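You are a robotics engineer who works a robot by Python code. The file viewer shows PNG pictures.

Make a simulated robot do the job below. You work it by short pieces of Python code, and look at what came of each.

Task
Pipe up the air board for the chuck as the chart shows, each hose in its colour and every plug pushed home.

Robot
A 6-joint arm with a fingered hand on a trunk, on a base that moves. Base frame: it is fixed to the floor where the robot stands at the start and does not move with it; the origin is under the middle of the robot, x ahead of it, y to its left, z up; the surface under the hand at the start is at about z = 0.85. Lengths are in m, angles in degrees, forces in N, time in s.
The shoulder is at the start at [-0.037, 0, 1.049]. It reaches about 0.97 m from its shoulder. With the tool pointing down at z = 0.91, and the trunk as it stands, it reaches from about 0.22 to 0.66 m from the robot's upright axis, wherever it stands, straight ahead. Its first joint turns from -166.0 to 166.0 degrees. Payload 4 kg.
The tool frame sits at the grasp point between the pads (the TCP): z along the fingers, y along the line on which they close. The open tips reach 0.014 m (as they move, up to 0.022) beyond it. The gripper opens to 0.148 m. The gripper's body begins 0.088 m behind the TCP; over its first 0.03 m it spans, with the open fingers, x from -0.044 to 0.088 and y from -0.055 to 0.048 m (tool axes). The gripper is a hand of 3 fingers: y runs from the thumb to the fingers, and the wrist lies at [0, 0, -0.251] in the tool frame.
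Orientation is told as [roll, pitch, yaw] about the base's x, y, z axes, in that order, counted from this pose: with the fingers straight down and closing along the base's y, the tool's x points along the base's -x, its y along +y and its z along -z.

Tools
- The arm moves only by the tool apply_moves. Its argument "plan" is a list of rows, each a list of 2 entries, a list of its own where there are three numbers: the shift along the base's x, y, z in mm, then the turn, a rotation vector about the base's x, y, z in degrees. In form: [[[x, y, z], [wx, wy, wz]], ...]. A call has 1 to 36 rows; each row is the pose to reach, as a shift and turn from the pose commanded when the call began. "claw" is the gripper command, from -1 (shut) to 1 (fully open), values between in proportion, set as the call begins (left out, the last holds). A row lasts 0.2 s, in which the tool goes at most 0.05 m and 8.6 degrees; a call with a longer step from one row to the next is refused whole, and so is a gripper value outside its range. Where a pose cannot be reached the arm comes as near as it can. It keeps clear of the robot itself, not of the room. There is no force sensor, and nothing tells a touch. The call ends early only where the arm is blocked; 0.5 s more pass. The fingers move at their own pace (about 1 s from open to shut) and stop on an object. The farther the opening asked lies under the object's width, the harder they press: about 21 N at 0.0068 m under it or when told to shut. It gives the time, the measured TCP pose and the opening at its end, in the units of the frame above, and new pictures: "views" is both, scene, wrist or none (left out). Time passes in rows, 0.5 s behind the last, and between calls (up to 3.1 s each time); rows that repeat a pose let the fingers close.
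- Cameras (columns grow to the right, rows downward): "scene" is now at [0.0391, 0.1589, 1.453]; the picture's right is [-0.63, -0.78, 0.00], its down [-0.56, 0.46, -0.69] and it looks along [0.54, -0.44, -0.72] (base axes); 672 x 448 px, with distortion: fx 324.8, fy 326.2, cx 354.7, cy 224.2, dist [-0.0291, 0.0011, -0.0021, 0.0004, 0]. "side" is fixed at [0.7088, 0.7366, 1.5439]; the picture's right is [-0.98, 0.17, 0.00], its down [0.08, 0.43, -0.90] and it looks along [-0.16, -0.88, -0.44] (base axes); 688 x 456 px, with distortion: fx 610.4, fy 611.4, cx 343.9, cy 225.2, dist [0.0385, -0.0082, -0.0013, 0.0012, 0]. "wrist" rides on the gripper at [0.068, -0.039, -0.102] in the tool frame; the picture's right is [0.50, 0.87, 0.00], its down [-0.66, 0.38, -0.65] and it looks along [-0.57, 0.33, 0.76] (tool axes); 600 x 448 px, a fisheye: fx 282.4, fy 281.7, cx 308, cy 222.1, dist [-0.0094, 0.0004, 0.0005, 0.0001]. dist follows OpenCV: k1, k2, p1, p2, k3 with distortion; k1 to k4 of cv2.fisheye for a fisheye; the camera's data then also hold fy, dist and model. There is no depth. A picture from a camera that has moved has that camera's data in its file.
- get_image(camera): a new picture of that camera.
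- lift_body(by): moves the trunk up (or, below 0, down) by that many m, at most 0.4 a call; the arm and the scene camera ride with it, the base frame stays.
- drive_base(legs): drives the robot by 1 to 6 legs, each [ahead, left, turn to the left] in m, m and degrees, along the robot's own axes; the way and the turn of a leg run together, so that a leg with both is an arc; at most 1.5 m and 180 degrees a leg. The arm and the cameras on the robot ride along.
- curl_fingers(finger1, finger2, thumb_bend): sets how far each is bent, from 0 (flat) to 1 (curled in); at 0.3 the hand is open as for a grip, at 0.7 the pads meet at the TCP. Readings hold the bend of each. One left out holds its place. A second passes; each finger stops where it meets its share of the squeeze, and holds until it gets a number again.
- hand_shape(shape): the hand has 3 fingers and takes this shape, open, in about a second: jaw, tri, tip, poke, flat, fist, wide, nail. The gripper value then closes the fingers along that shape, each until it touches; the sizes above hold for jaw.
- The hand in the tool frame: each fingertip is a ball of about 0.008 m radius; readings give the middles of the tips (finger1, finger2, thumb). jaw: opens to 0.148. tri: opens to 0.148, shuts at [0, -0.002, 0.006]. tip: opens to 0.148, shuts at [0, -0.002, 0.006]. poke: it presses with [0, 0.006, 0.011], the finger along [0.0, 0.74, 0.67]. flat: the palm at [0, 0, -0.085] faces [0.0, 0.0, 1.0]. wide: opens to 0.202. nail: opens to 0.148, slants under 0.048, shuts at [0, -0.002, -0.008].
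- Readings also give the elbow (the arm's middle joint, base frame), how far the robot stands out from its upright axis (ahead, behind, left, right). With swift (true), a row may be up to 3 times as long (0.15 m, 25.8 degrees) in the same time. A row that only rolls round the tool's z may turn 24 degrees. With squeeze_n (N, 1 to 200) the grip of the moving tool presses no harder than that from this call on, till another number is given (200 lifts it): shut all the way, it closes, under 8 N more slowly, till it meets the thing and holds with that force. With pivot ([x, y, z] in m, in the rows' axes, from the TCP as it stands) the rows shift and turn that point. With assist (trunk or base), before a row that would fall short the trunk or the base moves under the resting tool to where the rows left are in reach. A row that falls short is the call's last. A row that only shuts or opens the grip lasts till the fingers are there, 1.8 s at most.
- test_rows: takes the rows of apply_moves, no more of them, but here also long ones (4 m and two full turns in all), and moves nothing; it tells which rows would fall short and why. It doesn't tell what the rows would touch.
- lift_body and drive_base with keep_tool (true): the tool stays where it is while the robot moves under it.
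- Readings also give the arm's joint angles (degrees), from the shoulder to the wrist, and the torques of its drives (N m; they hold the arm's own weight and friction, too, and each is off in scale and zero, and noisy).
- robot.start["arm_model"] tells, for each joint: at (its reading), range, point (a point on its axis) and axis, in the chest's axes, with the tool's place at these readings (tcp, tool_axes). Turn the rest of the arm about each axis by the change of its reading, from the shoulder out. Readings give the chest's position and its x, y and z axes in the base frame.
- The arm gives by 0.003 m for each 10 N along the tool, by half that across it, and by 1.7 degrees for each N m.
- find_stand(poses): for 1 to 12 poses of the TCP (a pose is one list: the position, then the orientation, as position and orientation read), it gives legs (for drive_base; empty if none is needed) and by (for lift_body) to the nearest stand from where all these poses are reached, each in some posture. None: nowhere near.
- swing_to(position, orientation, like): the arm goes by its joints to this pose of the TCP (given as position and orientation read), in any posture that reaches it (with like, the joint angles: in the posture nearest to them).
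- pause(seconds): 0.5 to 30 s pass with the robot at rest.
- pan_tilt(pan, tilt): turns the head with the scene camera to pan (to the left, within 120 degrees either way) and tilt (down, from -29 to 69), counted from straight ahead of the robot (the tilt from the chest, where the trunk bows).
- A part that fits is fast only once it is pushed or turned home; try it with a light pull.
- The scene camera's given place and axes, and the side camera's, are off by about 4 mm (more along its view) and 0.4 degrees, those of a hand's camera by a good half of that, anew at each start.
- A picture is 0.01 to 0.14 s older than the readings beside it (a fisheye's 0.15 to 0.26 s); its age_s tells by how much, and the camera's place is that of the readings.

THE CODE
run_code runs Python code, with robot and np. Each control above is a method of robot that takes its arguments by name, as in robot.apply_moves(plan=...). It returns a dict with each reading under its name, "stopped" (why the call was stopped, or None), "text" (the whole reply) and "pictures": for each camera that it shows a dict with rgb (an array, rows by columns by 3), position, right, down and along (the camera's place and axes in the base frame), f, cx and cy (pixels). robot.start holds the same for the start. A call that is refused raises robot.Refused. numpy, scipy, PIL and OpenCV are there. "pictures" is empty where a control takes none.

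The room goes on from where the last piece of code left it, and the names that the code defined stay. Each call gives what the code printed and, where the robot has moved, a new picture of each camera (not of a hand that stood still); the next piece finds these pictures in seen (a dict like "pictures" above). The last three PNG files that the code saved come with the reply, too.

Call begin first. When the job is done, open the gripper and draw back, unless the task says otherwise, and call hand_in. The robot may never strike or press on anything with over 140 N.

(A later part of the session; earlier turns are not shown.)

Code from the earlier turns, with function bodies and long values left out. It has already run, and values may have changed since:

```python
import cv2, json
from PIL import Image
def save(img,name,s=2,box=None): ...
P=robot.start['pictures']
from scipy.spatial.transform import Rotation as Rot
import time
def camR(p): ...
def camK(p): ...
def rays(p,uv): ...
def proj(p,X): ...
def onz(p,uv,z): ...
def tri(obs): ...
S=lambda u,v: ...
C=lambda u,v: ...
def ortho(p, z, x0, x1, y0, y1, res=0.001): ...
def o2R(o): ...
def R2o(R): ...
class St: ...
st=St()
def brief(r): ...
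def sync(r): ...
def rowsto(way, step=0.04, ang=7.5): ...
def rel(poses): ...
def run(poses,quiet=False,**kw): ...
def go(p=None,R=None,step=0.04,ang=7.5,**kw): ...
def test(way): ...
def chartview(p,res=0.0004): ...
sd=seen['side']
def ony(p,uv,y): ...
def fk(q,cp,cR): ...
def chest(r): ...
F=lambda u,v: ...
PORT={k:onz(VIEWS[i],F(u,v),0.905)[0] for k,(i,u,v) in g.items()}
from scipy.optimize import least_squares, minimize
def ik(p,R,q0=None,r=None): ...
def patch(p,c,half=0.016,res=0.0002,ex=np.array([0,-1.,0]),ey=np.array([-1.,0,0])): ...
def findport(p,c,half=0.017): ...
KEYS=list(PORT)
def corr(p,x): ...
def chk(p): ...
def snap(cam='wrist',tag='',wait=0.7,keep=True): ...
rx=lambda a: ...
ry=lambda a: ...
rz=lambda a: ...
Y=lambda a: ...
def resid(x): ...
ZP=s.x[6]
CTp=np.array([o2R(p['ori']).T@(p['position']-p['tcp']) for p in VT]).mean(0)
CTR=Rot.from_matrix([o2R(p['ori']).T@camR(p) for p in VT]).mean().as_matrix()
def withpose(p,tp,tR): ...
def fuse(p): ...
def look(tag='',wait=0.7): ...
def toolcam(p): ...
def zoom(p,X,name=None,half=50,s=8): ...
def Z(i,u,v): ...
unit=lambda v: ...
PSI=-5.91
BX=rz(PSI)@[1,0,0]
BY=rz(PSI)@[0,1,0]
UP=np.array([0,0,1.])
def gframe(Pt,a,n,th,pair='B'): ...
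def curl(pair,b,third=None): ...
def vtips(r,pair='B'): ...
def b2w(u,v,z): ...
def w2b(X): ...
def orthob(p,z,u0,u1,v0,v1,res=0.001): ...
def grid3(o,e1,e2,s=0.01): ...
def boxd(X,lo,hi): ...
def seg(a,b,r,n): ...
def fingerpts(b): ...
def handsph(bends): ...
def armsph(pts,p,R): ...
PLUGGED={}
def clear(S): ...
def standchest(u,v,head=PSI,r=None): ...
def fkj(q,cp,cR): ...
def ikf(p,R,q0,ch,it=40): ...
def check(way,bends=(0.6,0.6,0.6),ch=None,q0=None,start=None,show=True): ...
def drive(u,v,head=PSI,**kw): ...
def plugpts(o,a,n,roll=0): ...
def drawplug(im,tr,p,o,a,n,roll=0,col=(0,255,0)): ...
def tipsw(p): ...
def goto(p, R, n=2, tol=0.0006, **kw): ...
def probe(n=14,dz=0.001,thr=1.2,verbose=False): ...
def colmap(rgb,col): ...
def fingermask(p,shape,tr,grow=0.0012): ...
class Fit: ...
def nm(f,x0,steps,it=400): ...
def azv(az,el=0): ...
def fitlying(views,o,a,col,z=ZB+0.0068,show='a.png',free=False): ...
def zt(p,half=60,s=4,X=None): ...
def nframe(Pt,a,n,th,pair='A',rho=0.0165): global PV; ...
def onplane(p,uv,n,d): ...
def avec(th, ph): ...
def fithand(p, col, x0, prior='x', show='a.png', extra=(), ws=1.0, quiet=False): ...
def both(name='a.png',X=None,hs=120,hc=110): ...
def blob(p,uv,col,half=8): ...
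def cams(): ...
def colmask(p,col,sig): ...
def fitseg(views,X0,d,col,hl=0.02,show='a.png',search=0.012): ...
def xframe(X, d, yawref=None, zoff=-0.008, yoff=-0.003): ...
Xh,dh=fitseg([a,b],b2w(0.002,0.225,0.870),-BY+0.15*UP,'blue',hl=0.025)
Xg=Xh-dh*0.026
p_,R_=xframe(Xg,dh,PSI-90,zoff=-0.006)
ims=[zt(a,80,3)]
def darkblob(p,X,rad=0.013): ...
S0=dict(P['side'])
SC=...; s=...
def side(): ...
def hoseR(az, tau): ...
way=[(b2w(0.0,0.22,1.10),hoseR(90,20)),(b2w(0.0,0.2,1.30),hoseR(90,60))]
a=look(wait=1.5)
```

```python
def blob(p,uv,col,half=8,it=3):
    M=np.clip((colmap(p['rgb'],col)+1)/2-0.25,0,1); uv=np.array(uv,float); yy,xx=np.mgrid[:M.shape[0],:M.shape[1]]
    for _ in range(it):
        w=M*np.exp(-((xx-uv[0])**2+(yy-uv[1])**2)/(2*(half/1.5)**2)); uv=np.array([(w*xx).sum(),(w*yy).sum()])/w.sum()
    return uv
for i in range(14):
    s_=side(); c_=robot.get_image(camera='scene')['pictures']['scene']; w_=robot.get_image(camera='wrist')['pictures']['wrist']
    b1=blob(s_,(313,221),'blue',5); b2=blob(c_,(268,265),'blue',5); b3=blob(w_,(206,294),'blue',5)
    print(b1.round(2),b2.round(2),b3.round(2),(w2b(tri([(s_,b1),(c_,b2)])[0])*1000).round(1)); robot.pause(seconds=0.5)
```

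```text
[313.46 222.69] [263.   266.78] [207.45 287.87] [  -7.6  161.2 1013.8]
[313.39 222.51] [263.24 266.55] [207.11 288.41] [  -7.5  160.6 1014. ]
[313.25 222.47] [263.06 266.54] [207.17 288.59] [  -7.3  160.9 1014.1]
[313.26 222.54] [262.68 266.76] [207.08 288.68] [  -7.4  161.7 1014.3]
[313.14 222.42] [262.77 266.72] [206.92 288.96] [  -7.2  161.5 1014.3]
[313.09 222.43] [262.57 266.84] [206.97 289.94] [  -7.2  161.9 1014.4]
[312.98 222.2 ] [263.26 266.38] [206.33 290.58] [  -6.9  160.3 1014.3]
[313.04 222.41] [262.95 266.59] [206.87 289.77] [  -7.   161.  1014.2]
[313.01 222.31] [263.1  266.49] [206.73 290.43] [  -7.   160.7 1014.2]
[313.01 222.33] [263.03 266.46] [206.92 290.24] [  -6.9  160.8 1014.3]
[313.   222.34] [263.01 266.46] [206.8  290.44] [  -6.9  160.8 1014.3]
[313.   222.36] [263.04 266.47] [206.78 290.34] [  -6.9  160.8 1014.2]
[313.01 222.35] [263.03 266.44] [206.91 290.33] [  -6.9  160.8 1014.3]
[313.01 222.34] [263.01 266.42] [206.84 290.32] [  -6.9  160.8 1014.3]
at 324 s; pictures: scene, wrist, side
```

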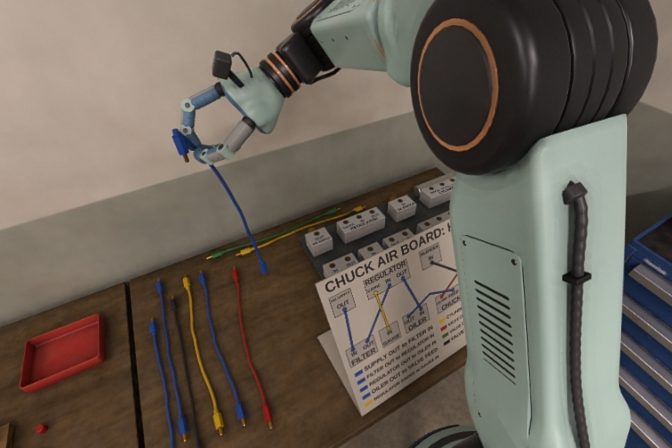

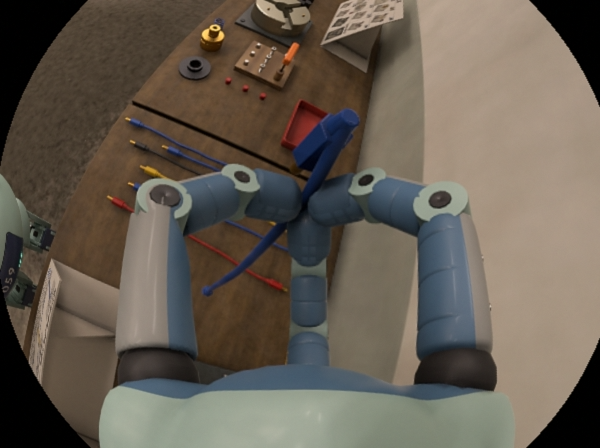

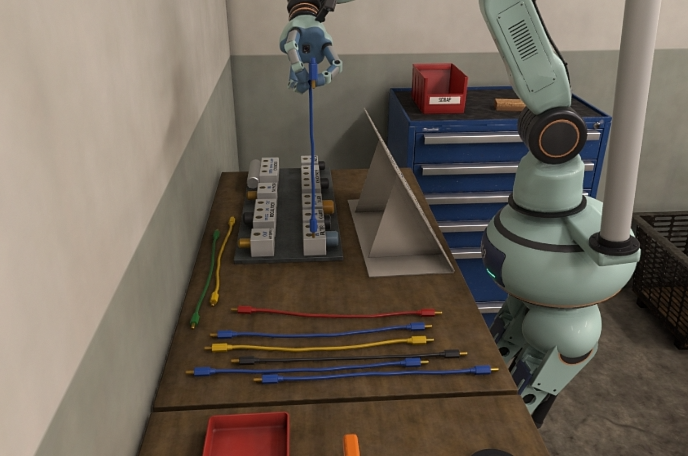

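```python
def smooth(dp,T=2.2,R=None,**kw):
    # eased move that does not start a swing
    n=int(round(T/0.2)); p0,Ra=st.p.copy(),st.R.copy(); rv=np.zeros(3) if R is None else Rot.from_matrix(R@Ra.T).as_rotvec()
    ts=np.arange(1,n+1)/n; ss=ts-np.sin(2*np.pi*ts)/(2*np.pi)
    return run([(p0+np.asarray(dp)*s,Rot.from_rotvec(rv*s).as_matrix()@Ra) for s in ss],quiet=True,**kw)
def scene(): return robot.get_image(camera='scene')['pictures']['scene']
def calib(p,keys=None,hide=(),sig=(0.004,0.007),verbose=True,thr=0.75,maxd=1.6):
    # refine a camera's pose on the ports that it sees
    x=np.zeros(6); used=[]
    for it in range(2):
        q=corr(p,x); ob=[];used=[]
        for k in (keys or KEYS):
            if k in PLUGGED or k in hide: continue
            uv=proj(q,PORT[k])[0]; H,W=p['rgb'].shape[:2]; dist=np.linalg.norm(PORT[k]-q['position'])
            if not(8<uv[0]<W-8 and 8<uv[1]<H-8) or dist>maxd or (PORT[k]-q['position'])@q['along']<0.1*dist: continue
            im,XX=patch(q,PORT[k],0.022 if it==0 else 0.016,0.0004); sg=max(1,0.8*dist/p['f']/0.0004)
            Tt=cv2.GaussianBlur(T2,(0,0),sg); m=cv2.matchTemplate(im.astype(np.float32),Tt,cv2.TM_CCOEFF_NORMED); j,i=np.unravel_index(m.argmax(),m.shape)
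            if m.max()<thr or min(i,j)==0 or max(i,j)==m.shape[0]-1: continue
            dj=(m[j-1,i]-m[j+1,i])/2/(m[j-1,i]-2*m[j,i]+m[j+1,i]); di=(m[j,i-1]-m[j,i+1])/2/(m[j,i-1]-2*m[j,i]+m[j,i+1]); h=T2.shape[0]//2
            X=XX[j+h,i+h]+dj*(XX[1,0]-XX[0,0])+di*(XX[0,1]-XX[0,0]); ob.append(proj(q,X)[0]); used.append(k)
        if not used: 
            if verbose: print('calib: no ports')
            return p
        ob=np.array(ob); PP=np.array([PORT[k] for k in used])
        s=least_squares(lambda x:np.r_[(proj(corr(p,x),PP)-ob).ravel()/0.1,x/np.r_[[sig[0]]*3,[sig[1]]*3]],x,loss='cauchy',x_scale=0.001); x=s.x
    if verbose: print('calib',used,'res px %.2f'%(np.median(np.abs(s.fun[:-6]))*0.1),(x[:3]*1000).round(1),np.degrees(x[3:]).round(2))
    q=corr(p,x); q['cx6']=x
    if 'tR' in q: q['tR']=camR(q)@CTR.T; q['tp']=q['position']-q['tR']@CTp
    return q
s_=np.arange(-0.0116,0.01161,0.0004); rr=np.hypot(*np.meshgrid(s_,s_))
T2=np.zeros(rr.shape+(3,),np.float32); T2[:]=(135,122,115); T2[rr<0.0088]=(105,75,35); T2[rr<0.0066]=(45,38,33)
BGs=side(); BGc=calib(scene(),thr=0.8)
Xb=tri([(BGs,b1),(BGc,b2)]); print(w2b(Xb[0]),Xb[1])
tgt=PORT['FI']+[0,0,0.015+0.030]
check([(st.p+tgt-Xb[0],st.R)])
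smooth((tgt-Xb[0])*[1,1,0],3.0); smooth((tgt-Xb[0])*[0,0,1],1.4); a=look(wait=8)
s_=side(); c_=calib(scene(),thr=0.8); a=calib(a,sig=(0.0007,0.0015),thr=0.85)
ims=[zoom(p,tgt-[0,0,0.02],half=h,s=240/h)[0] for p,h in((s_,24),(c_,24),(a,40))]
Image.fromarray(np.hstack(ims)).save('a.png')
```

```text
calib ['SUP', 'RG', 'RI', 'RO', 'SIL', 'CO', 'CS', 'CC', 'FI', 'FO', 'GI', 'OO', 'OI', 'VC', 'VF'] res px 0.03 [ 0.7  1.2 -2.5] [-0.13  0.1   0.17]
[-0.0078  0.1604  1.0132] [0.7, 0.7]
end [ 23.  26.   0.  80.  56.  98. -30.] e 0.0000 marg [141.  92.  63. 104.  17. 142.] min|J6| 88 jump 3 arm {} hand {}
calib ['SUP', 'RG', 'RI', 'RO', 'SIL', 'CO', 'CS', 'CC', 'FI', 'FO', 'GI', 'OO', 'OI', 'VC', 'VF', 'VO', 'VV'] res px 0.05 [ 0.4  1.7 -2.2] [-0.1   0.12  0.14]
calib ['SUP'] res px 0.01 [0.9 0.1 0. ] [-0.    0.06 -0.02]
at 337 s; pictures: scene, wrist, side, a.png
```

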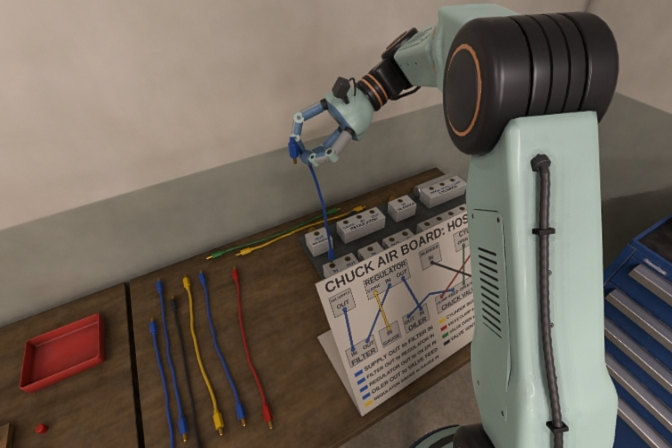

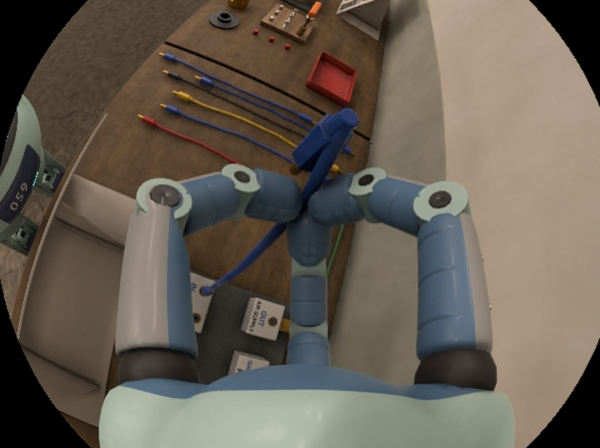

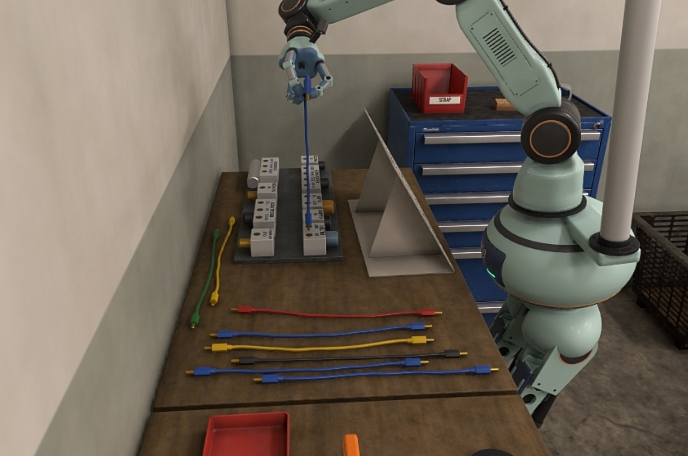

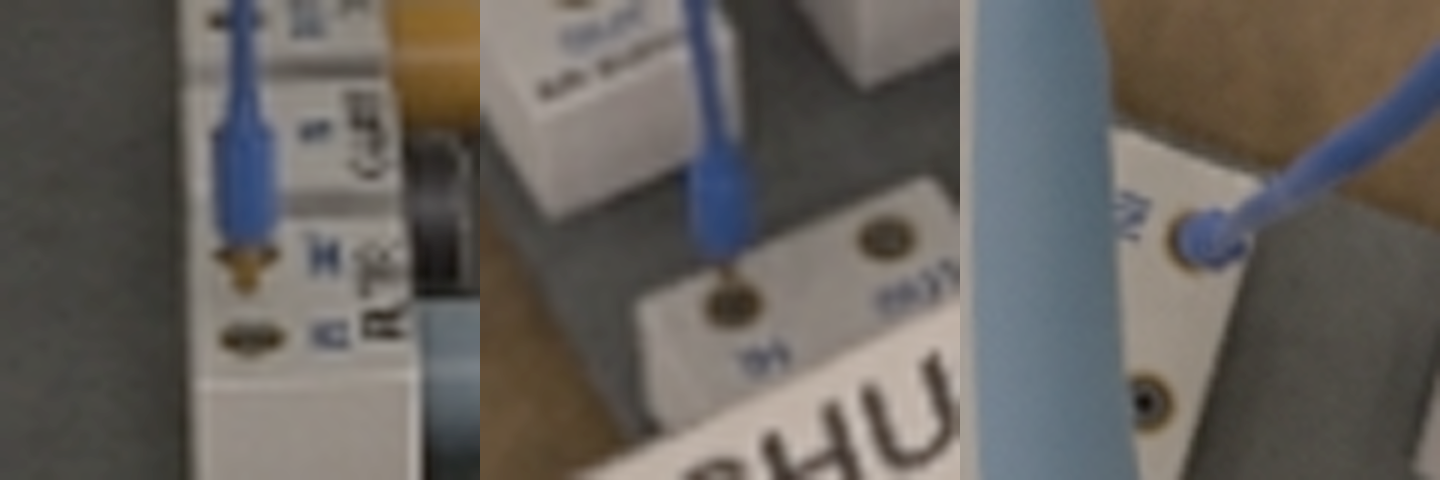

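```python
def warpbg(bg,p,tr,n,z=0.9054):
    u0,v0=tr; uu,vv=np.meshgrid(np.arange(n)+u0,np.arange(n)+v0)
    X=onz(p,np.c_[uu.ravel(),vv.ravel()],z); uv=proj(bg,X).astype(np.float32)
    return cv2.remap(bg['rgb'].astype(np.float32),uv[:,0].reshape(n,n),uv[:,1].reshape(n,n),cv2.INTER_LANCZOS4)
CIR=np.radians(np.arange(12)*30)
class Gen:
    def __init__(s,p,bg,X,blur=0.65,SS=6,hm=0.055):
        s.p=p; s.SS=SS; s.blur=blur; s.mpp=np.linalg.norm(X-p['position'])/p['f']; half=int(hm/s.mpp); s.n=n=2*half
        uv=proj(p,X)[0]; s.tr=(int(uv[0])-half,int(uv[1])-half); u0,v0=s.tr
        s.I=cv2.copyMakeBorder(p['rgb'],200,200,200,200,cv2.BORDER_REPLICATE)[v0+200:v0+200+n,u0+200:u0+200+n].astype(np.float32); s.B=warpbg(bg,p,s.tr,n); s.W=None
    def px(s,X): return np.round(((proj(s.p,X)-s.tr+.5)*s.SS-.5)*16).astype(np.int32)
    def render(s,o,a,roll,stub=0.016,clipz=None):
        e1=unit(np.cross(a,BY)); e2=np.cross(a,e1); an=np.radians(np.arange(6)*60+roll); rad=np.cos(an)[:,None]*e1+np.sin(an)[:,None]*e2
        cir=np.cos(CIR)[:,None]*e1+np.sin(CIR)[:,None]*e2; ls=0.0155
        if clipz is not None: ls=np.clip((o[2]-clipz)/max(-a[2],0.3),0.0011,0.0155)
        X=np.vstack([o+0.0074*rad,o-0.026*a+0.0074*rad,o+0.003*cir,o+(ls-0.001)*a+0.003*cir,o+ls*a+0.0022*cir,o-0.026*a+0.005*cir,o-0.036*a+0.004*cir,o-0.036*a+0.003*cir,o-(0.036+stub)*a+0.003*cir])
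        U=s.px(X); L=np.zeros((s.n*s.SS,)*2,np.uint8); f=lambda P_,l:cv2.fillConvexPoly(L,cv2.convexHull(P_),l,cv2.LINE_8,4)
        f(U[12:48],1); vd=s.p['position']-o; side_=unit(np.cross(a,vd))
        for i in range(6):
            j=(i+1)%6
            if (rad[i]+rad[j])@vd>0: f(U[[i,j,6+j,6+i]],2+i)
        f(U[6:12],8); f(U[48:72],9)
        if stub>0: f(U[72:96],9)
        C=np.stack([cv2.GaussianBlur(cv2.resize((L==l).astype(np.float32),(s.n*2,)*2,interpolation=cv2.INTER_AREA),(0,0),s.blur*2) for l in range(1,10)],-1)
        return C.reshape(s.n,2,s.n,2,9).mean((1,3))
    def setw(s,o,a,stub):
        C=s.render(o,a,0,stub=0).sum(-1); W=cv2.dilate((C>0.15).astype(np.uint8),cv2.getStructuringElement(cv2.MORPH_ELLIPSE,(5,5)))
        if stub==0:
            uv=proj(s.p,o-0.036*a)[0]-s.tr; yy,xx=np.mgrid[:s.n,:s.n]; W[np.hypot(xx-uv[0],yy-uv[1])<0.007/s.mpp]=0
        s.W=W>0
    def res(s,o,a,roll,stub=0.016,img=False,clipz=None):
        C=s.render(o,a,roll,stub,clipz); Bk=(1-C.sum(-1))[...,None]*s.B; Cm=C[s.W]; out=[];M=np.zeros_like(s.I)
        D=np.zeros((8,10));  # faces are tied loosely to the colour of the cone
        for i in range(7): D[i,1+i]=0.35; D[i,8]=-0.35
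        D[7,9]=400
        for c in range(3):
            A=np.vstack([np.c_[Cm,Bk[...,c][s.W]],D,np.eye(10)[:1]*0.05]); y=np.r_[s.I[...,c][s.W],np.zeros(7),400,0.05*(130,95,40)[c]]
            w=np.linalg.lstsq(A,y,rcond=None)[0]; out.append(A@w-y)
            if img: M[...,c]=C@w[:9]+Bk[...,c]*w[9]
        return M if img else np.concatenate(out)
def fitdangle(pairs,o0,stub=0.016,tiltsig=5.0,show='a.png',clipz=None,quiet=False,t0=(0,0)):
    G=[Gen(p,bg,o0+[0,0,0.012]) for p,bg in pairs]
    def pose(x): return o0+(x[0]*BX+x[1]*BY+x[2]*UP)/1000, unit(-UP+np.tan(np.radians(x[3]))*BX+np.tan(np.radians(x[4]))*BY)
    x=np.r_[0,0,0,t0,0.]
    for it in range(3):
        for g in G: g.setw(*pose(x),stub)
        f=lambda x:np.r_[np.concatenate([g.res(*pose(x),x[5],stub,clipz=clipz) for g in G])/5,x[3:5]/tiltsig*3]
        if it==1: x[5]=min((0,15,30,45),key=lambda r_:np.sum(f(np.r_[x[:5],r_])**2))
        hs=np.array([0.4,0.4,0.4,1.5,1.5,6])
        jac=lambda x:np.stack([(f(x+h)-f(x-h))/(2*h.sum()) for h in np.diag(hs)],1)
        s=least_squares(f,x,jac,loss='soft_l1',f_scale=1.5,max_nfev=8,x_scale=hs); x=s.x
    o,a=pose(x); tip=o+0.0155*a; sd_=np.sqrt(np.diag(np.linalg.inv(s.jac.T@s.jac+1e-6*np.eye(6))))
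    if show:
        rows=[np.hstack([cv2.resize(np.clip(im,0,255).astype(np.uint8),(240,240),interpolation=cv2.INTER_CUBIC) for im in (g.I,g.res(o,a,x[5],stub,True,clipz))]) for g in G]
        Image.fromarray(np.hstack(rows)).save(show)
    if not quiet: print('tip b',(w2b(tip)*1000).round(2),'tilt u,v',x[3:5].round(1),'sd',sd_[:5].round(2),'rms %.1f'%(np.sqrt(np.mean(s.fun**2))*5))
    return dict(tip=tip,o=o,a=a,x=x,rms=np.sqrt(np.mean(s.fun**2))*5)
t0=time.time()
d=fitdangle([(s_,BGs),(c_,BGc)],PORT['FI']+[0,0,0.031]); print(time.time()-t0)
for i in range(2):
    robot.pause(seconds=1); s_=side(); c_=calib(scene(),thr=0.8,verbose=False); d=fitdangle([(s_,BGs),(c_,BGc)],d['o'],show=None)
im,tr=zoom(a,d['o'],half=30,s=8); drawplug(im,tr,a,d['o'],d['a'],BX); Image.fromarray(im).save('b.png')
```

```text
tip b [  1.05   0.58 916.71] tilt u,v [0.5 0. ] sd [0.06 0.09 0.11 0.14 0.21] rms 18.4
1.284715175628662
tip b [  1.11   0.41 916.54] tilt u,v [ 0.6 -0.3] sd [0.06 0.09 0.11 0.14 0.21] rms 18.5
tip b [  1.07   0.53 916.57] tilt u,v [ 0.4 -0. ] sd [0.05 0.09 0.11 0.14 0.21] rms 18.4
at 339 s; pictures: scene, wrist, side, a.png, b.png
```

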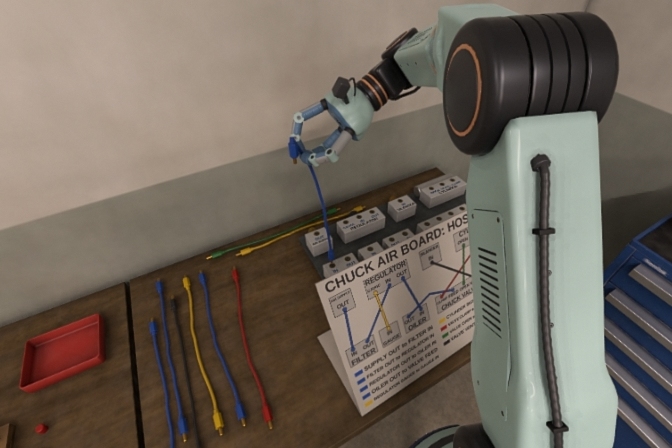

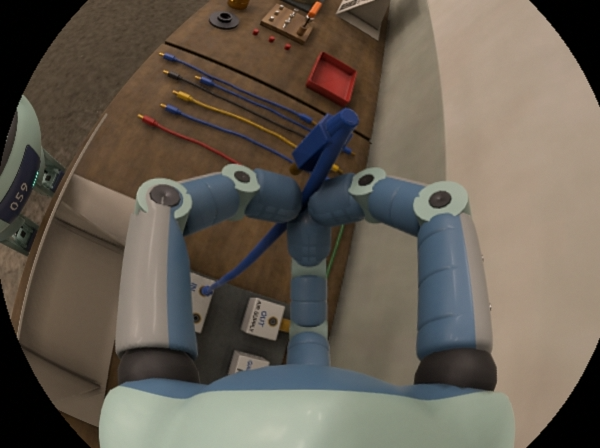

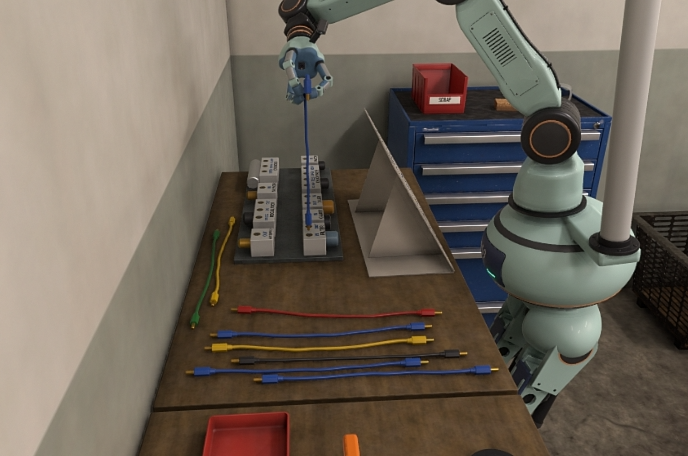

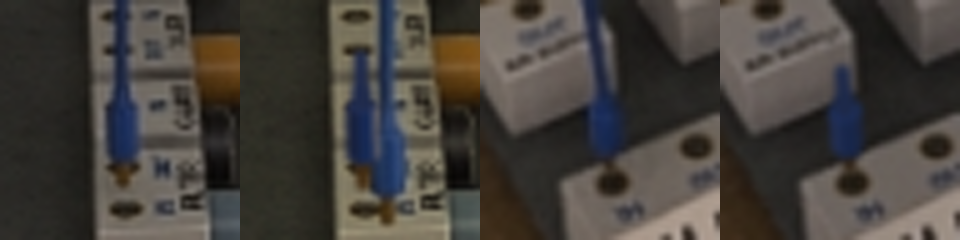

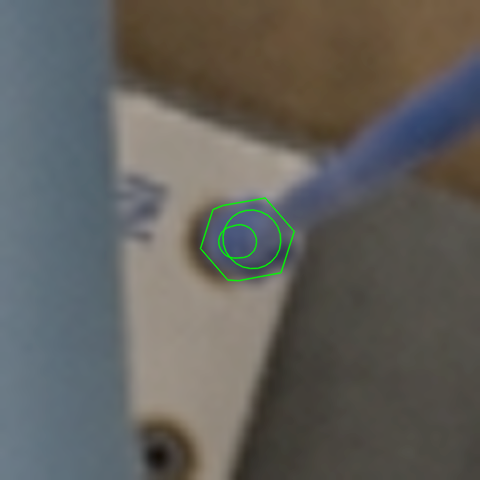

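```python
BGs=corr(S0,SC)
def meas(o0,**kw):
    global s_,c_
    s_=side(); c_=calib(scene(),thr=0.8,verbose=False); return fitdangle([(s_,BGs),(c_,BGc)],o0,**kw)
d=meas(d['o'])
e=PORT['FI']+[0,0,0.004]-d['tip']; smooth(e,1.2); robot.pause(seconds=3)
d=meas(d['o']+e,show='a.png')
e=(PORT['FI']-d['tip'])*[1,1,0]
if np.linalg.norm(e)>0.0004:
    smooth(e,1.2); robot.pause(seconds=3); d=meas(d['o']+e,show='a.png')
ims=[]
for i in range(3):
    smooth([0,0,-0.006],1.2); robot.pause(seconds=1); d=meas(d['o']-[0,0,0.005],show=None,clipz=ZP)
    ims.append(np.vstack([zoom(p,PORT['FI']+[0,0,0.02],half=20,s=8)[0] for p in (s_,c_)]))
Image.fromarray(np.hstack(ims)).save('b.png')
```

```text
tip b [  1.18   0.44 916.93] tilt u,v [ 0.6 -0.2] sd [0.06 0.09 0.11 0.15 0.22] rms 6.5
tip b [  0.09  -0.79 909.34] tilt u,v [ 0.4 -0.9] sd [0.05 0.12 0.14 0.16 0.31] rms 7.8
tip b [  0.33  -0.87 909.31] tilt u,v [ 0.7 -0.8] sd [0.05 0.12 0.14 0.15 0.3 ] rms 7.8
tip b [  0.56  -0.58 902.38] tilt u,v [ 0.5 -1. ] sd [0.06 0.14 0.15 0.19 0.33] rms 8.5
tip b [  0.67  -1.87 901.15] tilt u,v [0.3 9. ] sd [0.09 0.15 0.14 0.25 0.37] rms 9.0
tip b [  0.57  -0.8  901.29] tilt u,v [ 0.3 12. ] sd [0.1  0.14 0.14 0.26 0.35] rms 9.1
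at 355 s; pictures: scene, wrist, side, a.png, b.png
```

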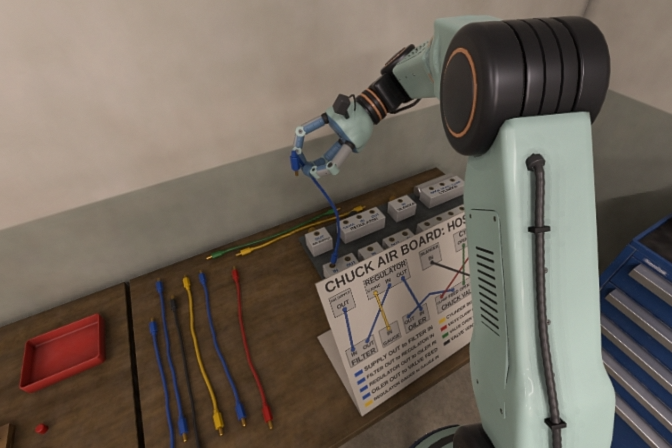

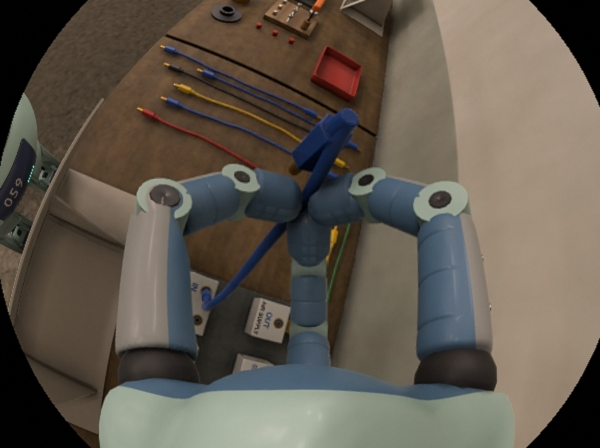

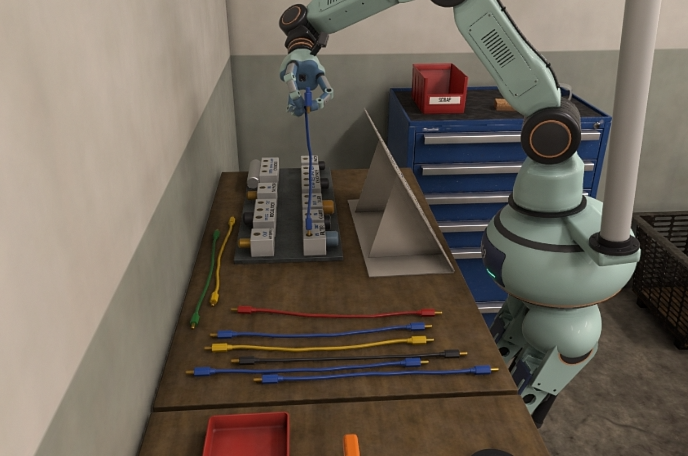

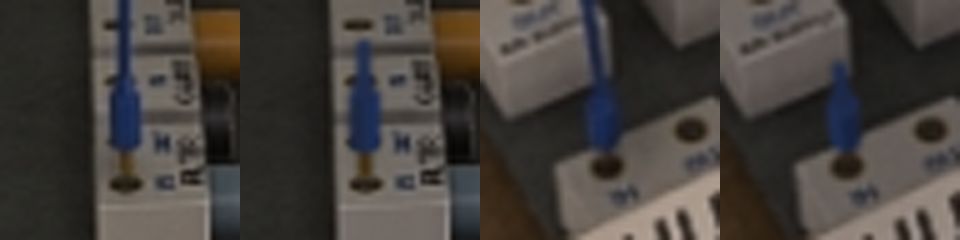

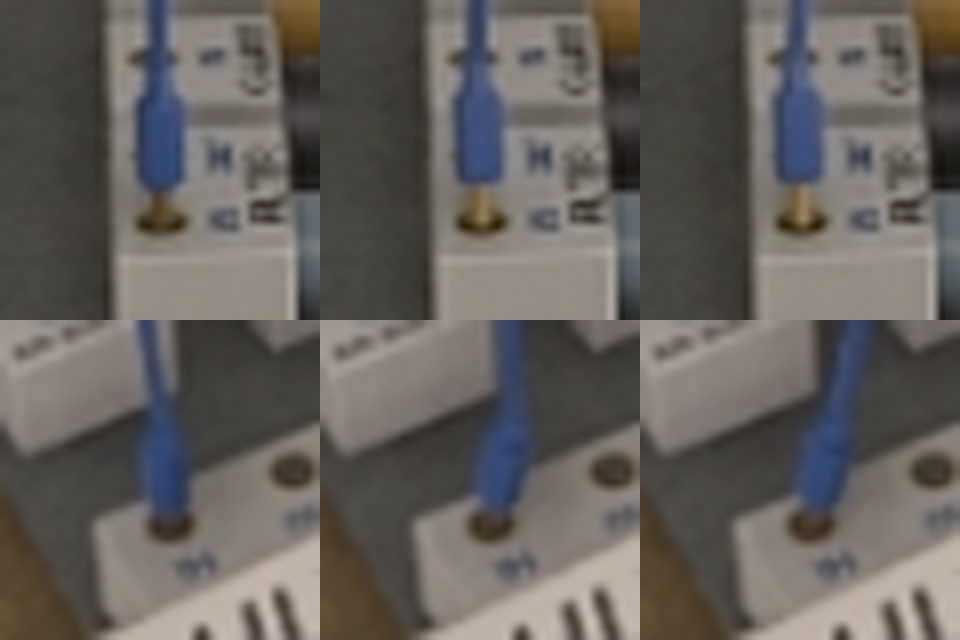

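```python
smooth([0,0,0.018],1.6); robot.pause(seconds=6)
d=meas(PORT['FI']+[0,0,0.0195],show=None)
for i in range(3):
    e=(PORT['FI']+[0,0,0.002]-d['tip'])
    if np.linalg.norm(e[:2])<0.0003: break
    smooth(e,1.2); robot.pause(seconds=3); d=meas(d['o']+e,show=None)
for i in range(5):
    smooth([0,0,-0.002],1.2); robot.pause(seconds=1); d=meas(d['o']-[0,0,0.001],show=None,clipz=ZP)
```

```text
tip b [  0.79   0.32 908.92] tilt u,v [ 0.6 -1. ] sd [0.04 0.12 0.13 0.13 0.29] rms 7.8
tip b [ -0.24  -0.04 906.9 ] tilt u,v [ 0.6 -1.1] sd [0.05 0.13 0.13 0.15 0.32] rms 8.4
tip b [  0.35   0.03 905.55] tilt u,v [ 0.3 -0.4] sd [0.05 0.14 0.13 0.16 0.34] rms 8.2
tip b [  4.1  -12.94 905.17] tilt u,v [  6.  -10.5] sd [0.05 0.1  0.16 0.13 0.22] rms 8.3
tip b [  9.17 -13.06 904.67] tilt u,v [15.1 -7.2] sd [0.06 0.12 0.16 0.14 0.31] rms 8.0
tip b [  5.89 -13.21 899.65] tilt u,v [ 0.1 -1.4] sd [0.1  0.16 0.2  0.26 0.39] rms 12.9
tip b [  6.61 -13.84 899.37] tilt u,v [ 5.  -3.3] sd [0.11 0.13 0.17 0.3  0.32] rms 13.4
at 381 s; pictures: scene, wrist, side
```

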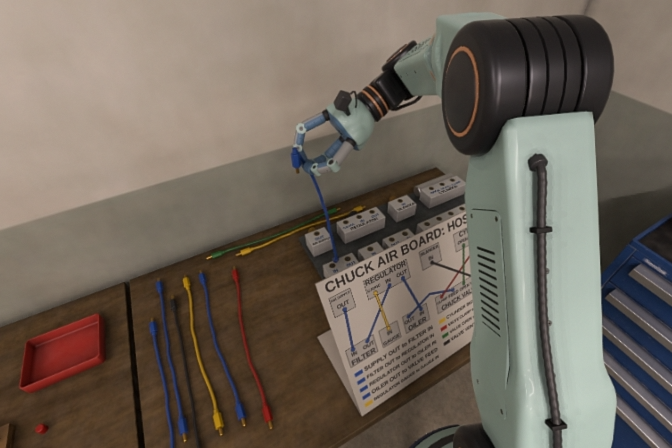

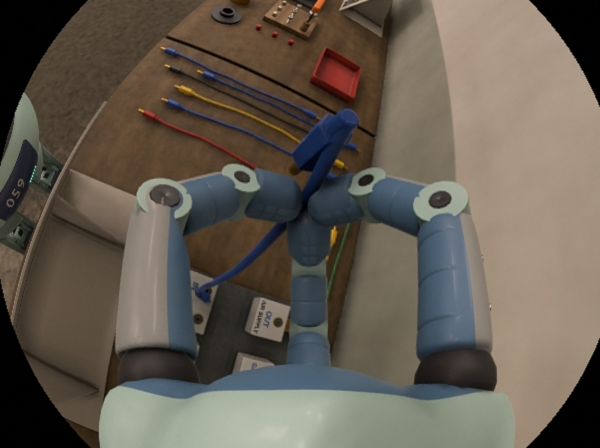

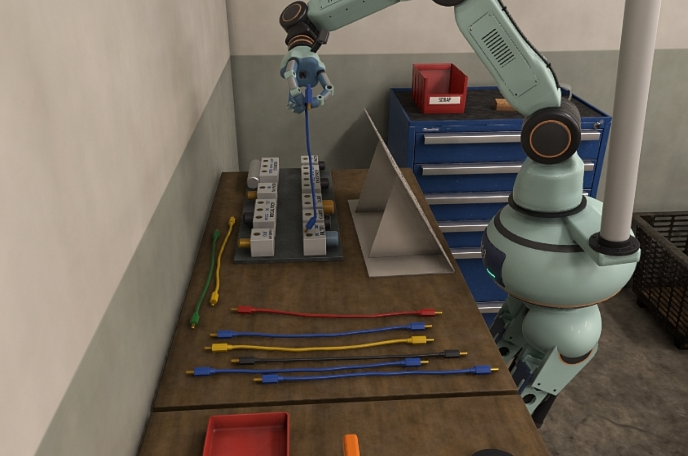

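```python
smooth([0,0,0.025],1.6); robot.pause(seconds=10)
d=meas(PORT['FI']+[0,0,0.0335],show=None)
def quick():
    s_=side(); c_=scene(); b1=blob(s_,proj(s_,d['o']+[0,0,0.013])[0],'blue',5); b2=blob(c_,proj(c_,d['o']+[0,0,0.013])[0],'blue',5)
    return (w2b(tri([(s_,b1),(c_,b2)])[0])*1000).round(1).tolist()
print(quick())
for dz in (-0.002,-0.002,-0.002,-0.006):
    r=smooth([0,0,dz],1.2); out=[quick()]
    for i in range(4): r=robot.pause(seconds=0.75); out.append(quick())
    print(dz,out,r['position'],r['chest position'])
```

```text
tip b [  1.11   0.71 922.41] tilt u,v [ 0.1 -1.1] sd [0.06 0.15 0.13 0.16 0.28] rms 6.1
[1.6, 3.2, 954.0]
-0.002 [[1.6, 3.3, 953.3], [1.6, 3.2, 953.4], [1.5, 3.2, 953.2], [1.5, 3.1, 953.3], [1.5, 3.2, 953.3]] [0.5747, -0.472, 1.2411] [0.0245, -0.4285, 1.1534]
-0.002 [[1.6, 3.3, 952.0], [1.6, 3.1, 952.0], [1.6, 3.3, 952.1], [1.5, 3.3, 952.0], [1.6, 3.2, 952.0]] [0.5755, -0.4711, 1.2393] [0.0245, -0.4285, 1.1534]
-0.002 [[1.0, 2.4, 950.2], [0.2, 2.7, 950.7], [0.4, 2.7, 950.5], [0.5, 2.8, 950.4], [0.6, 2.6, 950.5]] [0.5738, -0.4706, 1.2383] [0.0245, -0.4285, 1.1534]
-0.006 [[1.1, 3.2, 947.9], [2.6, 4.6, 947.9], [1.9, 4.0, 947.8], [1.8, 3.6, 947.8], [1.7, 3.6, 947.8]] [0.5763, -0.4693, 1.2317] [0.0245, -0.4285, 1.1534]
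at 412 s; pictures: scene, wrist, side
```

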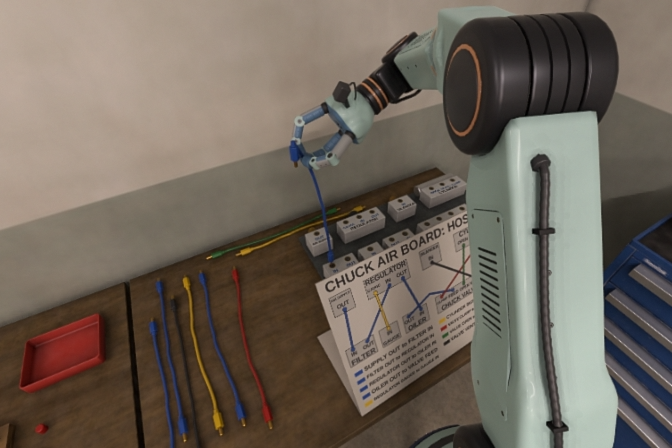

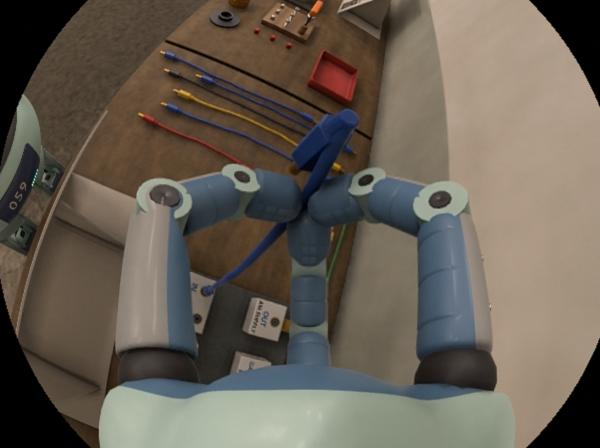

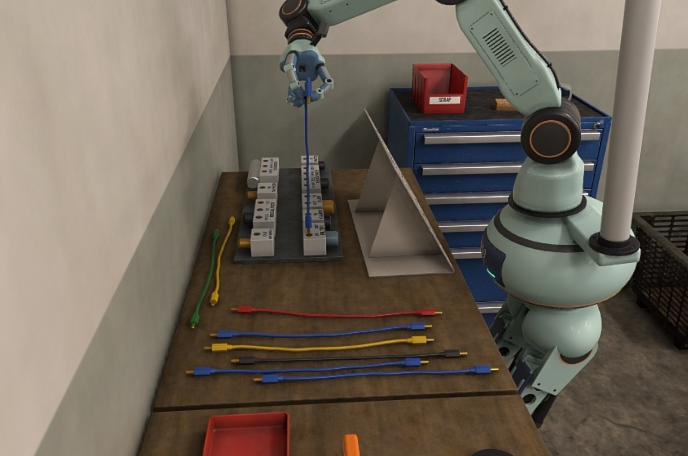

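```python
d=meas(PORT['FI']+[0,0,0.027],show=None)
aim=PORT['FI']+0.0004*BX-0.0007*BY
for i in range(4):
    e=(aim+[0,0,0.003]-d['tip'])
    if np.linalg.norm(e[:2])<0.0003 and abs(e[2])<0.0015: break
    smooth(e,1.2); robot.pause(seconds=4); d=meas(d['o']+e,show=None)
smooth([0,0,-0.0065],1.2); robot.pause(seconds=1); d=meas(d['o']-[0,0,0.006],show='a.png',clipz=ZP)
```

```text
tip b [  1.53   1.02 910.13] tilt u,v [ 0.5 -1. ] sd [0.04 0.12 0.14 0.14 0.29] rms 7.4
tip b [  0.45  -0.54 908.21] tilt u,v [ 0.5 -0.7] sd [0.04 0.13 0.14 0.13 0.31] rms 7.8
tip b [  0.78  -1.38 901.96] tilt u,v [ 0.4 -2. ] sd [0.06 0.14 0.16 0.2  0.33] rms 7.9
at 420 s; pictures: scene, wrist, side, a.png
```

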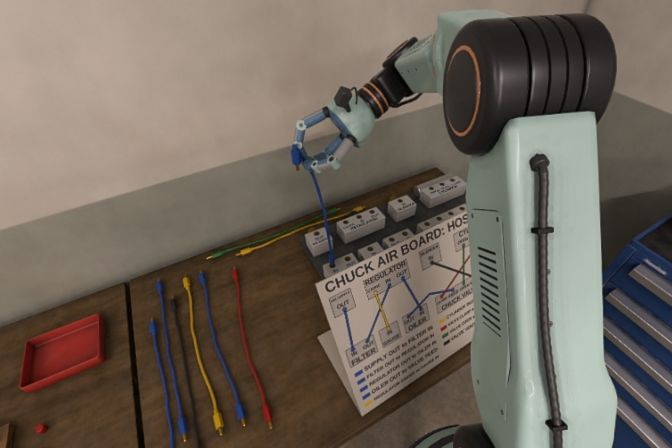

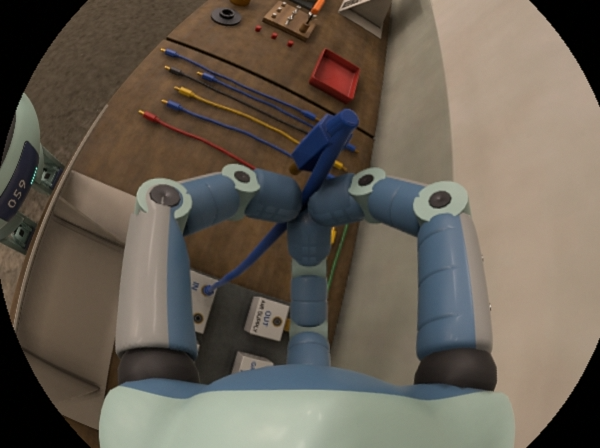

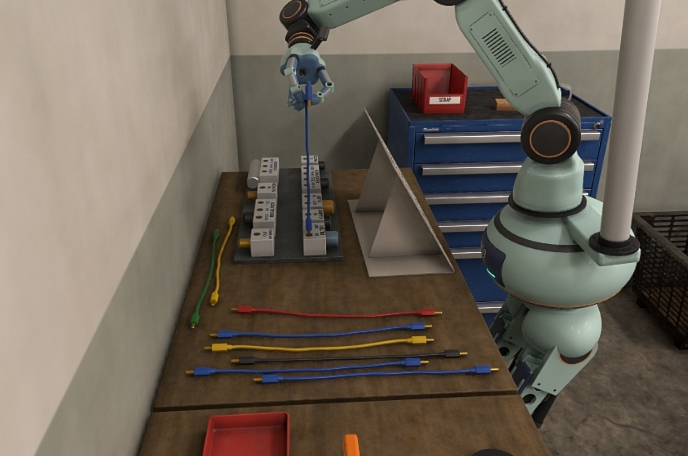

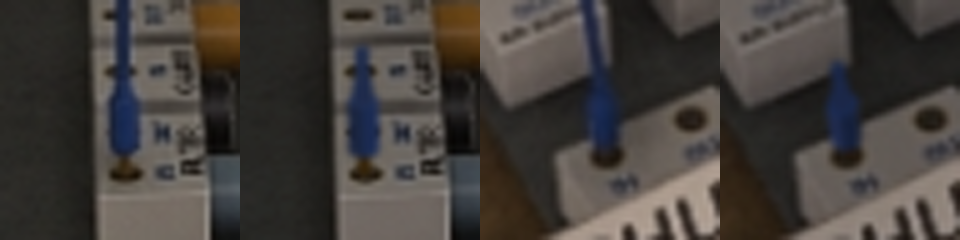

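```python
def tiltof(d): return tuple(d['x'][3:5])
smooth([0,0,-0.002],1.2); robot.pause(seconds=1); d=meas(d['o'],show=None,clipz=ZP)
pc0=st.p.copy()
for rad,dz in ((0.02,-0.001),(0.03,-0.003)):
    ts=np.linspace(0,1,25)[1:]; poses=[(pc0+rad*np.sin(np.pi*t)*(np.cos(4*np.pi*t)*BX+np.sin(4*np.pi*t)*BY)+[0,0,dz*min(1,3*t)],st.R) for t in ts]
    run(poses,quiet=True); robot.pause(seconds=2); d=meas(d['o'],show='a.png',clipz=ZP,tiltsig=15,t0=tiltof(d))
```

```text
tip b [  0.72  -1.83 900.9 ] tilt u,v [0.5 7. ] sd [0.09 0.14 0.15 0.24 0.4 ] rms 8.8
tip b [  1.6   -1.78 901.34] tilt u,v [-0.6  7.3] sd [0.08 0.14 0.14 0.23 0.37] rms 9.0
tip b [  1.08  -0.41 900.9 ] tilt u,v [-11.3   6.8] sd [0.08 0.14 0.13 0.27 0.41] rms 7.9
at 437 s; pictures: scene, wrist, side, a.png
```

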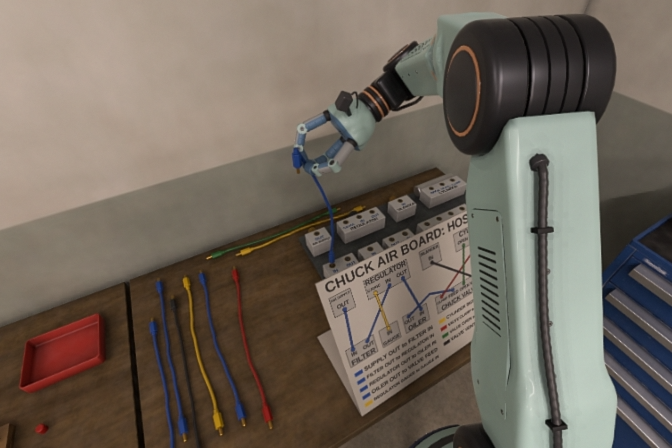

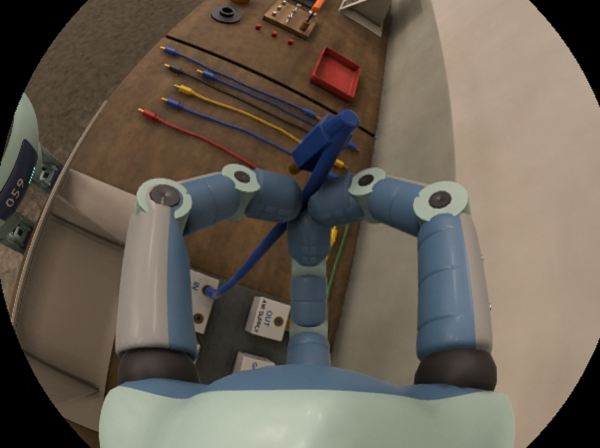

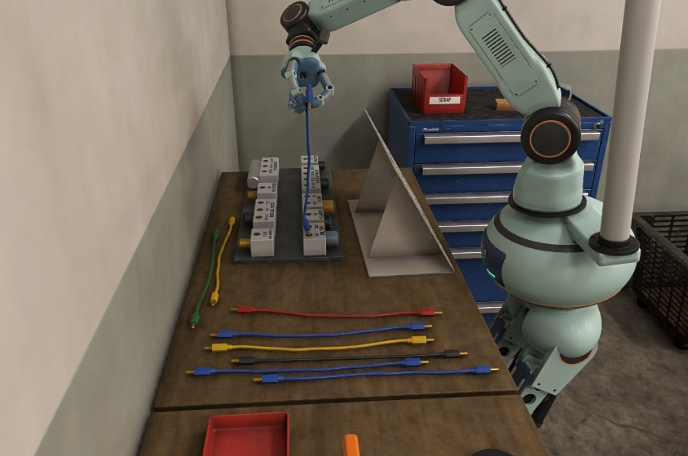

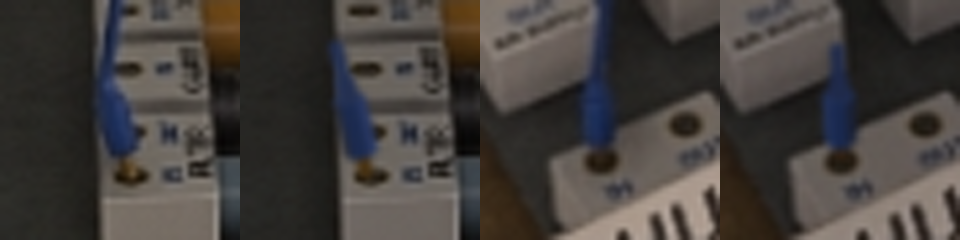

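```python
print(w2b(st.p))
ims=[]
for v,z,tau in ((0.09,1.20,40),(0.14,1.13,10),(0.18,1.04,-25)):
    way=[(b2w(0.0,v,z),hoseR(90,tau))]; check(way); run(rowsto(way,0.008,2.5),quiet=True); robot.pause(seconds=1)
    s_=side(); c_=scene(); ims.append(np.vstack([zoom(p,PORT['FI']+[0,0.06,0.09],half=60,s=4)[0] for p in (s_,c_)]))
Image.fromarray(np.hstack(ims)).save('a.png')
```

```text
[0.0046 0.0379 1.2179]
end [ 12.  19.   0.  86.  41.  82. -22.] e 0.0000 marg [143.  94.  61. 112.  23. 142.] min|J6| 82 jump 4 arm {} hand {}
end [-7. 19.  0. 88. 10. 66.  4.] e 0.0000 marg [156.  99.  59. 129.  37. 154.] min|J6| 66 jump 7 arm {} hand {}
end [-27.  34.   0.  83. -26.  72.  39.] e 0.0000 marg [137.  84.  59. 138.  43. 133.] min|J6| 65 jump 7 arm {} hand {}
at 449 s; pictures: scene, wrist, side, a.png
```

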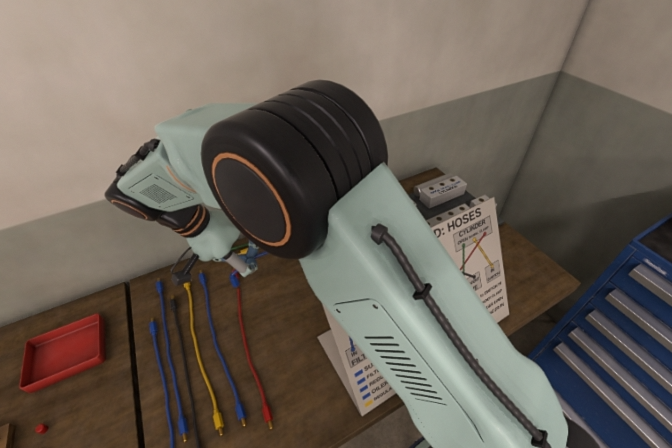

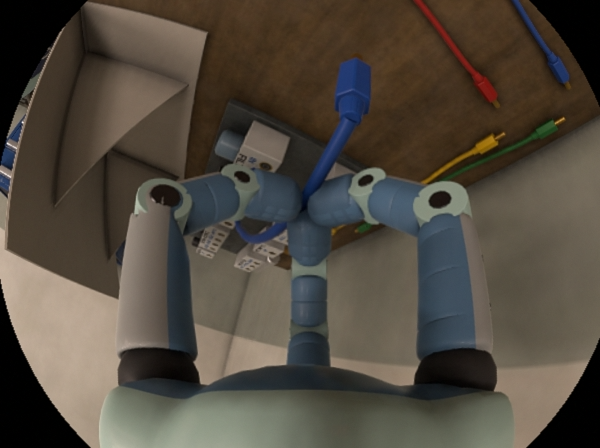

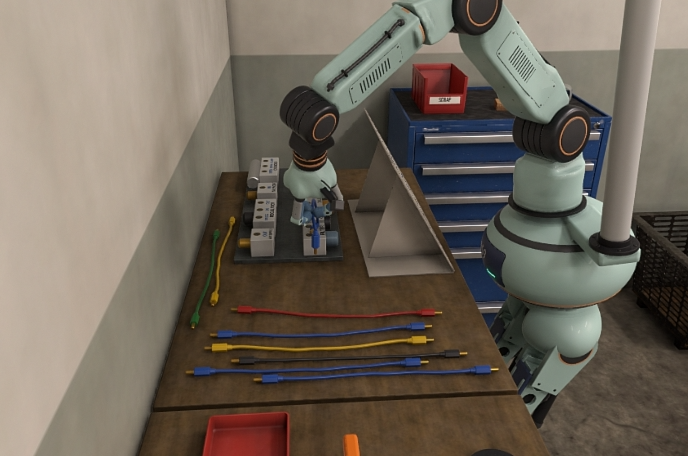

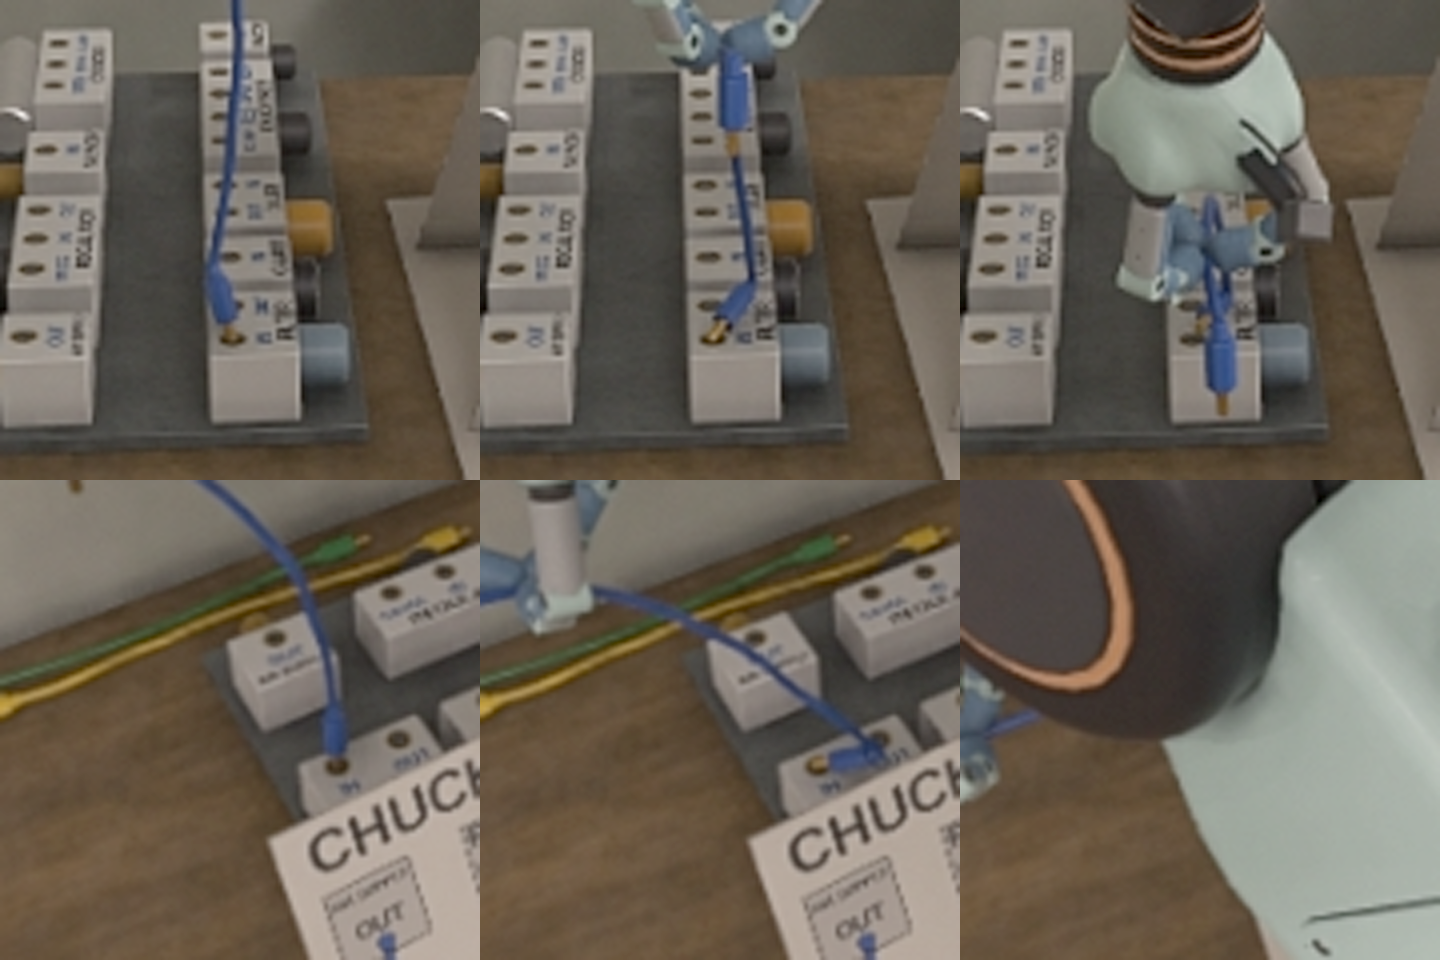

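```python
way=[(b2w(0.0,0.17,1.15),hoseR(90,0)),(b2w(-0.03,0.18,1.27),hoseR(130,15)),(b2w(-0.06,0.18,1.25),hoseR(180,10))]
check(way); run(rowsto(way,0.015,4),quiet=True)
drive(-0.505,-0.15,keep_tool=True)
way=[(b2w(-0.08,0.18,1.15),hoseR(180,5)),(b2w(-0.22,0.18,1.0),hoseR(180,0)),(b2w(-0.335,0.175,0.875),hoseR(180,0))]
check(way)
```

```text
end [-18.  17.   0.  72.   1.  96. -72.] e 0.0000 marg [139.  87.  62. 142.  17. 100.] min|J6| 71 jump 6 arm {} hand {}
base [-0.5041 -0.1536] -5.2 tcp [-0.0614  0.1774  1.2496] [-34.5, 33.1, 0.0, 46.6, 2.6, 103.9, -54.4]
end [-60.  30.   0. 129. -16.  18. -14.] e 0.0000 marg [104.  88.  18. 148.  18. 118.] min|J6| 18 jump 7 arm {} hand {'chart': 11, 'bench': 11}
at 463 s; pictures: scene, wrist, side
```

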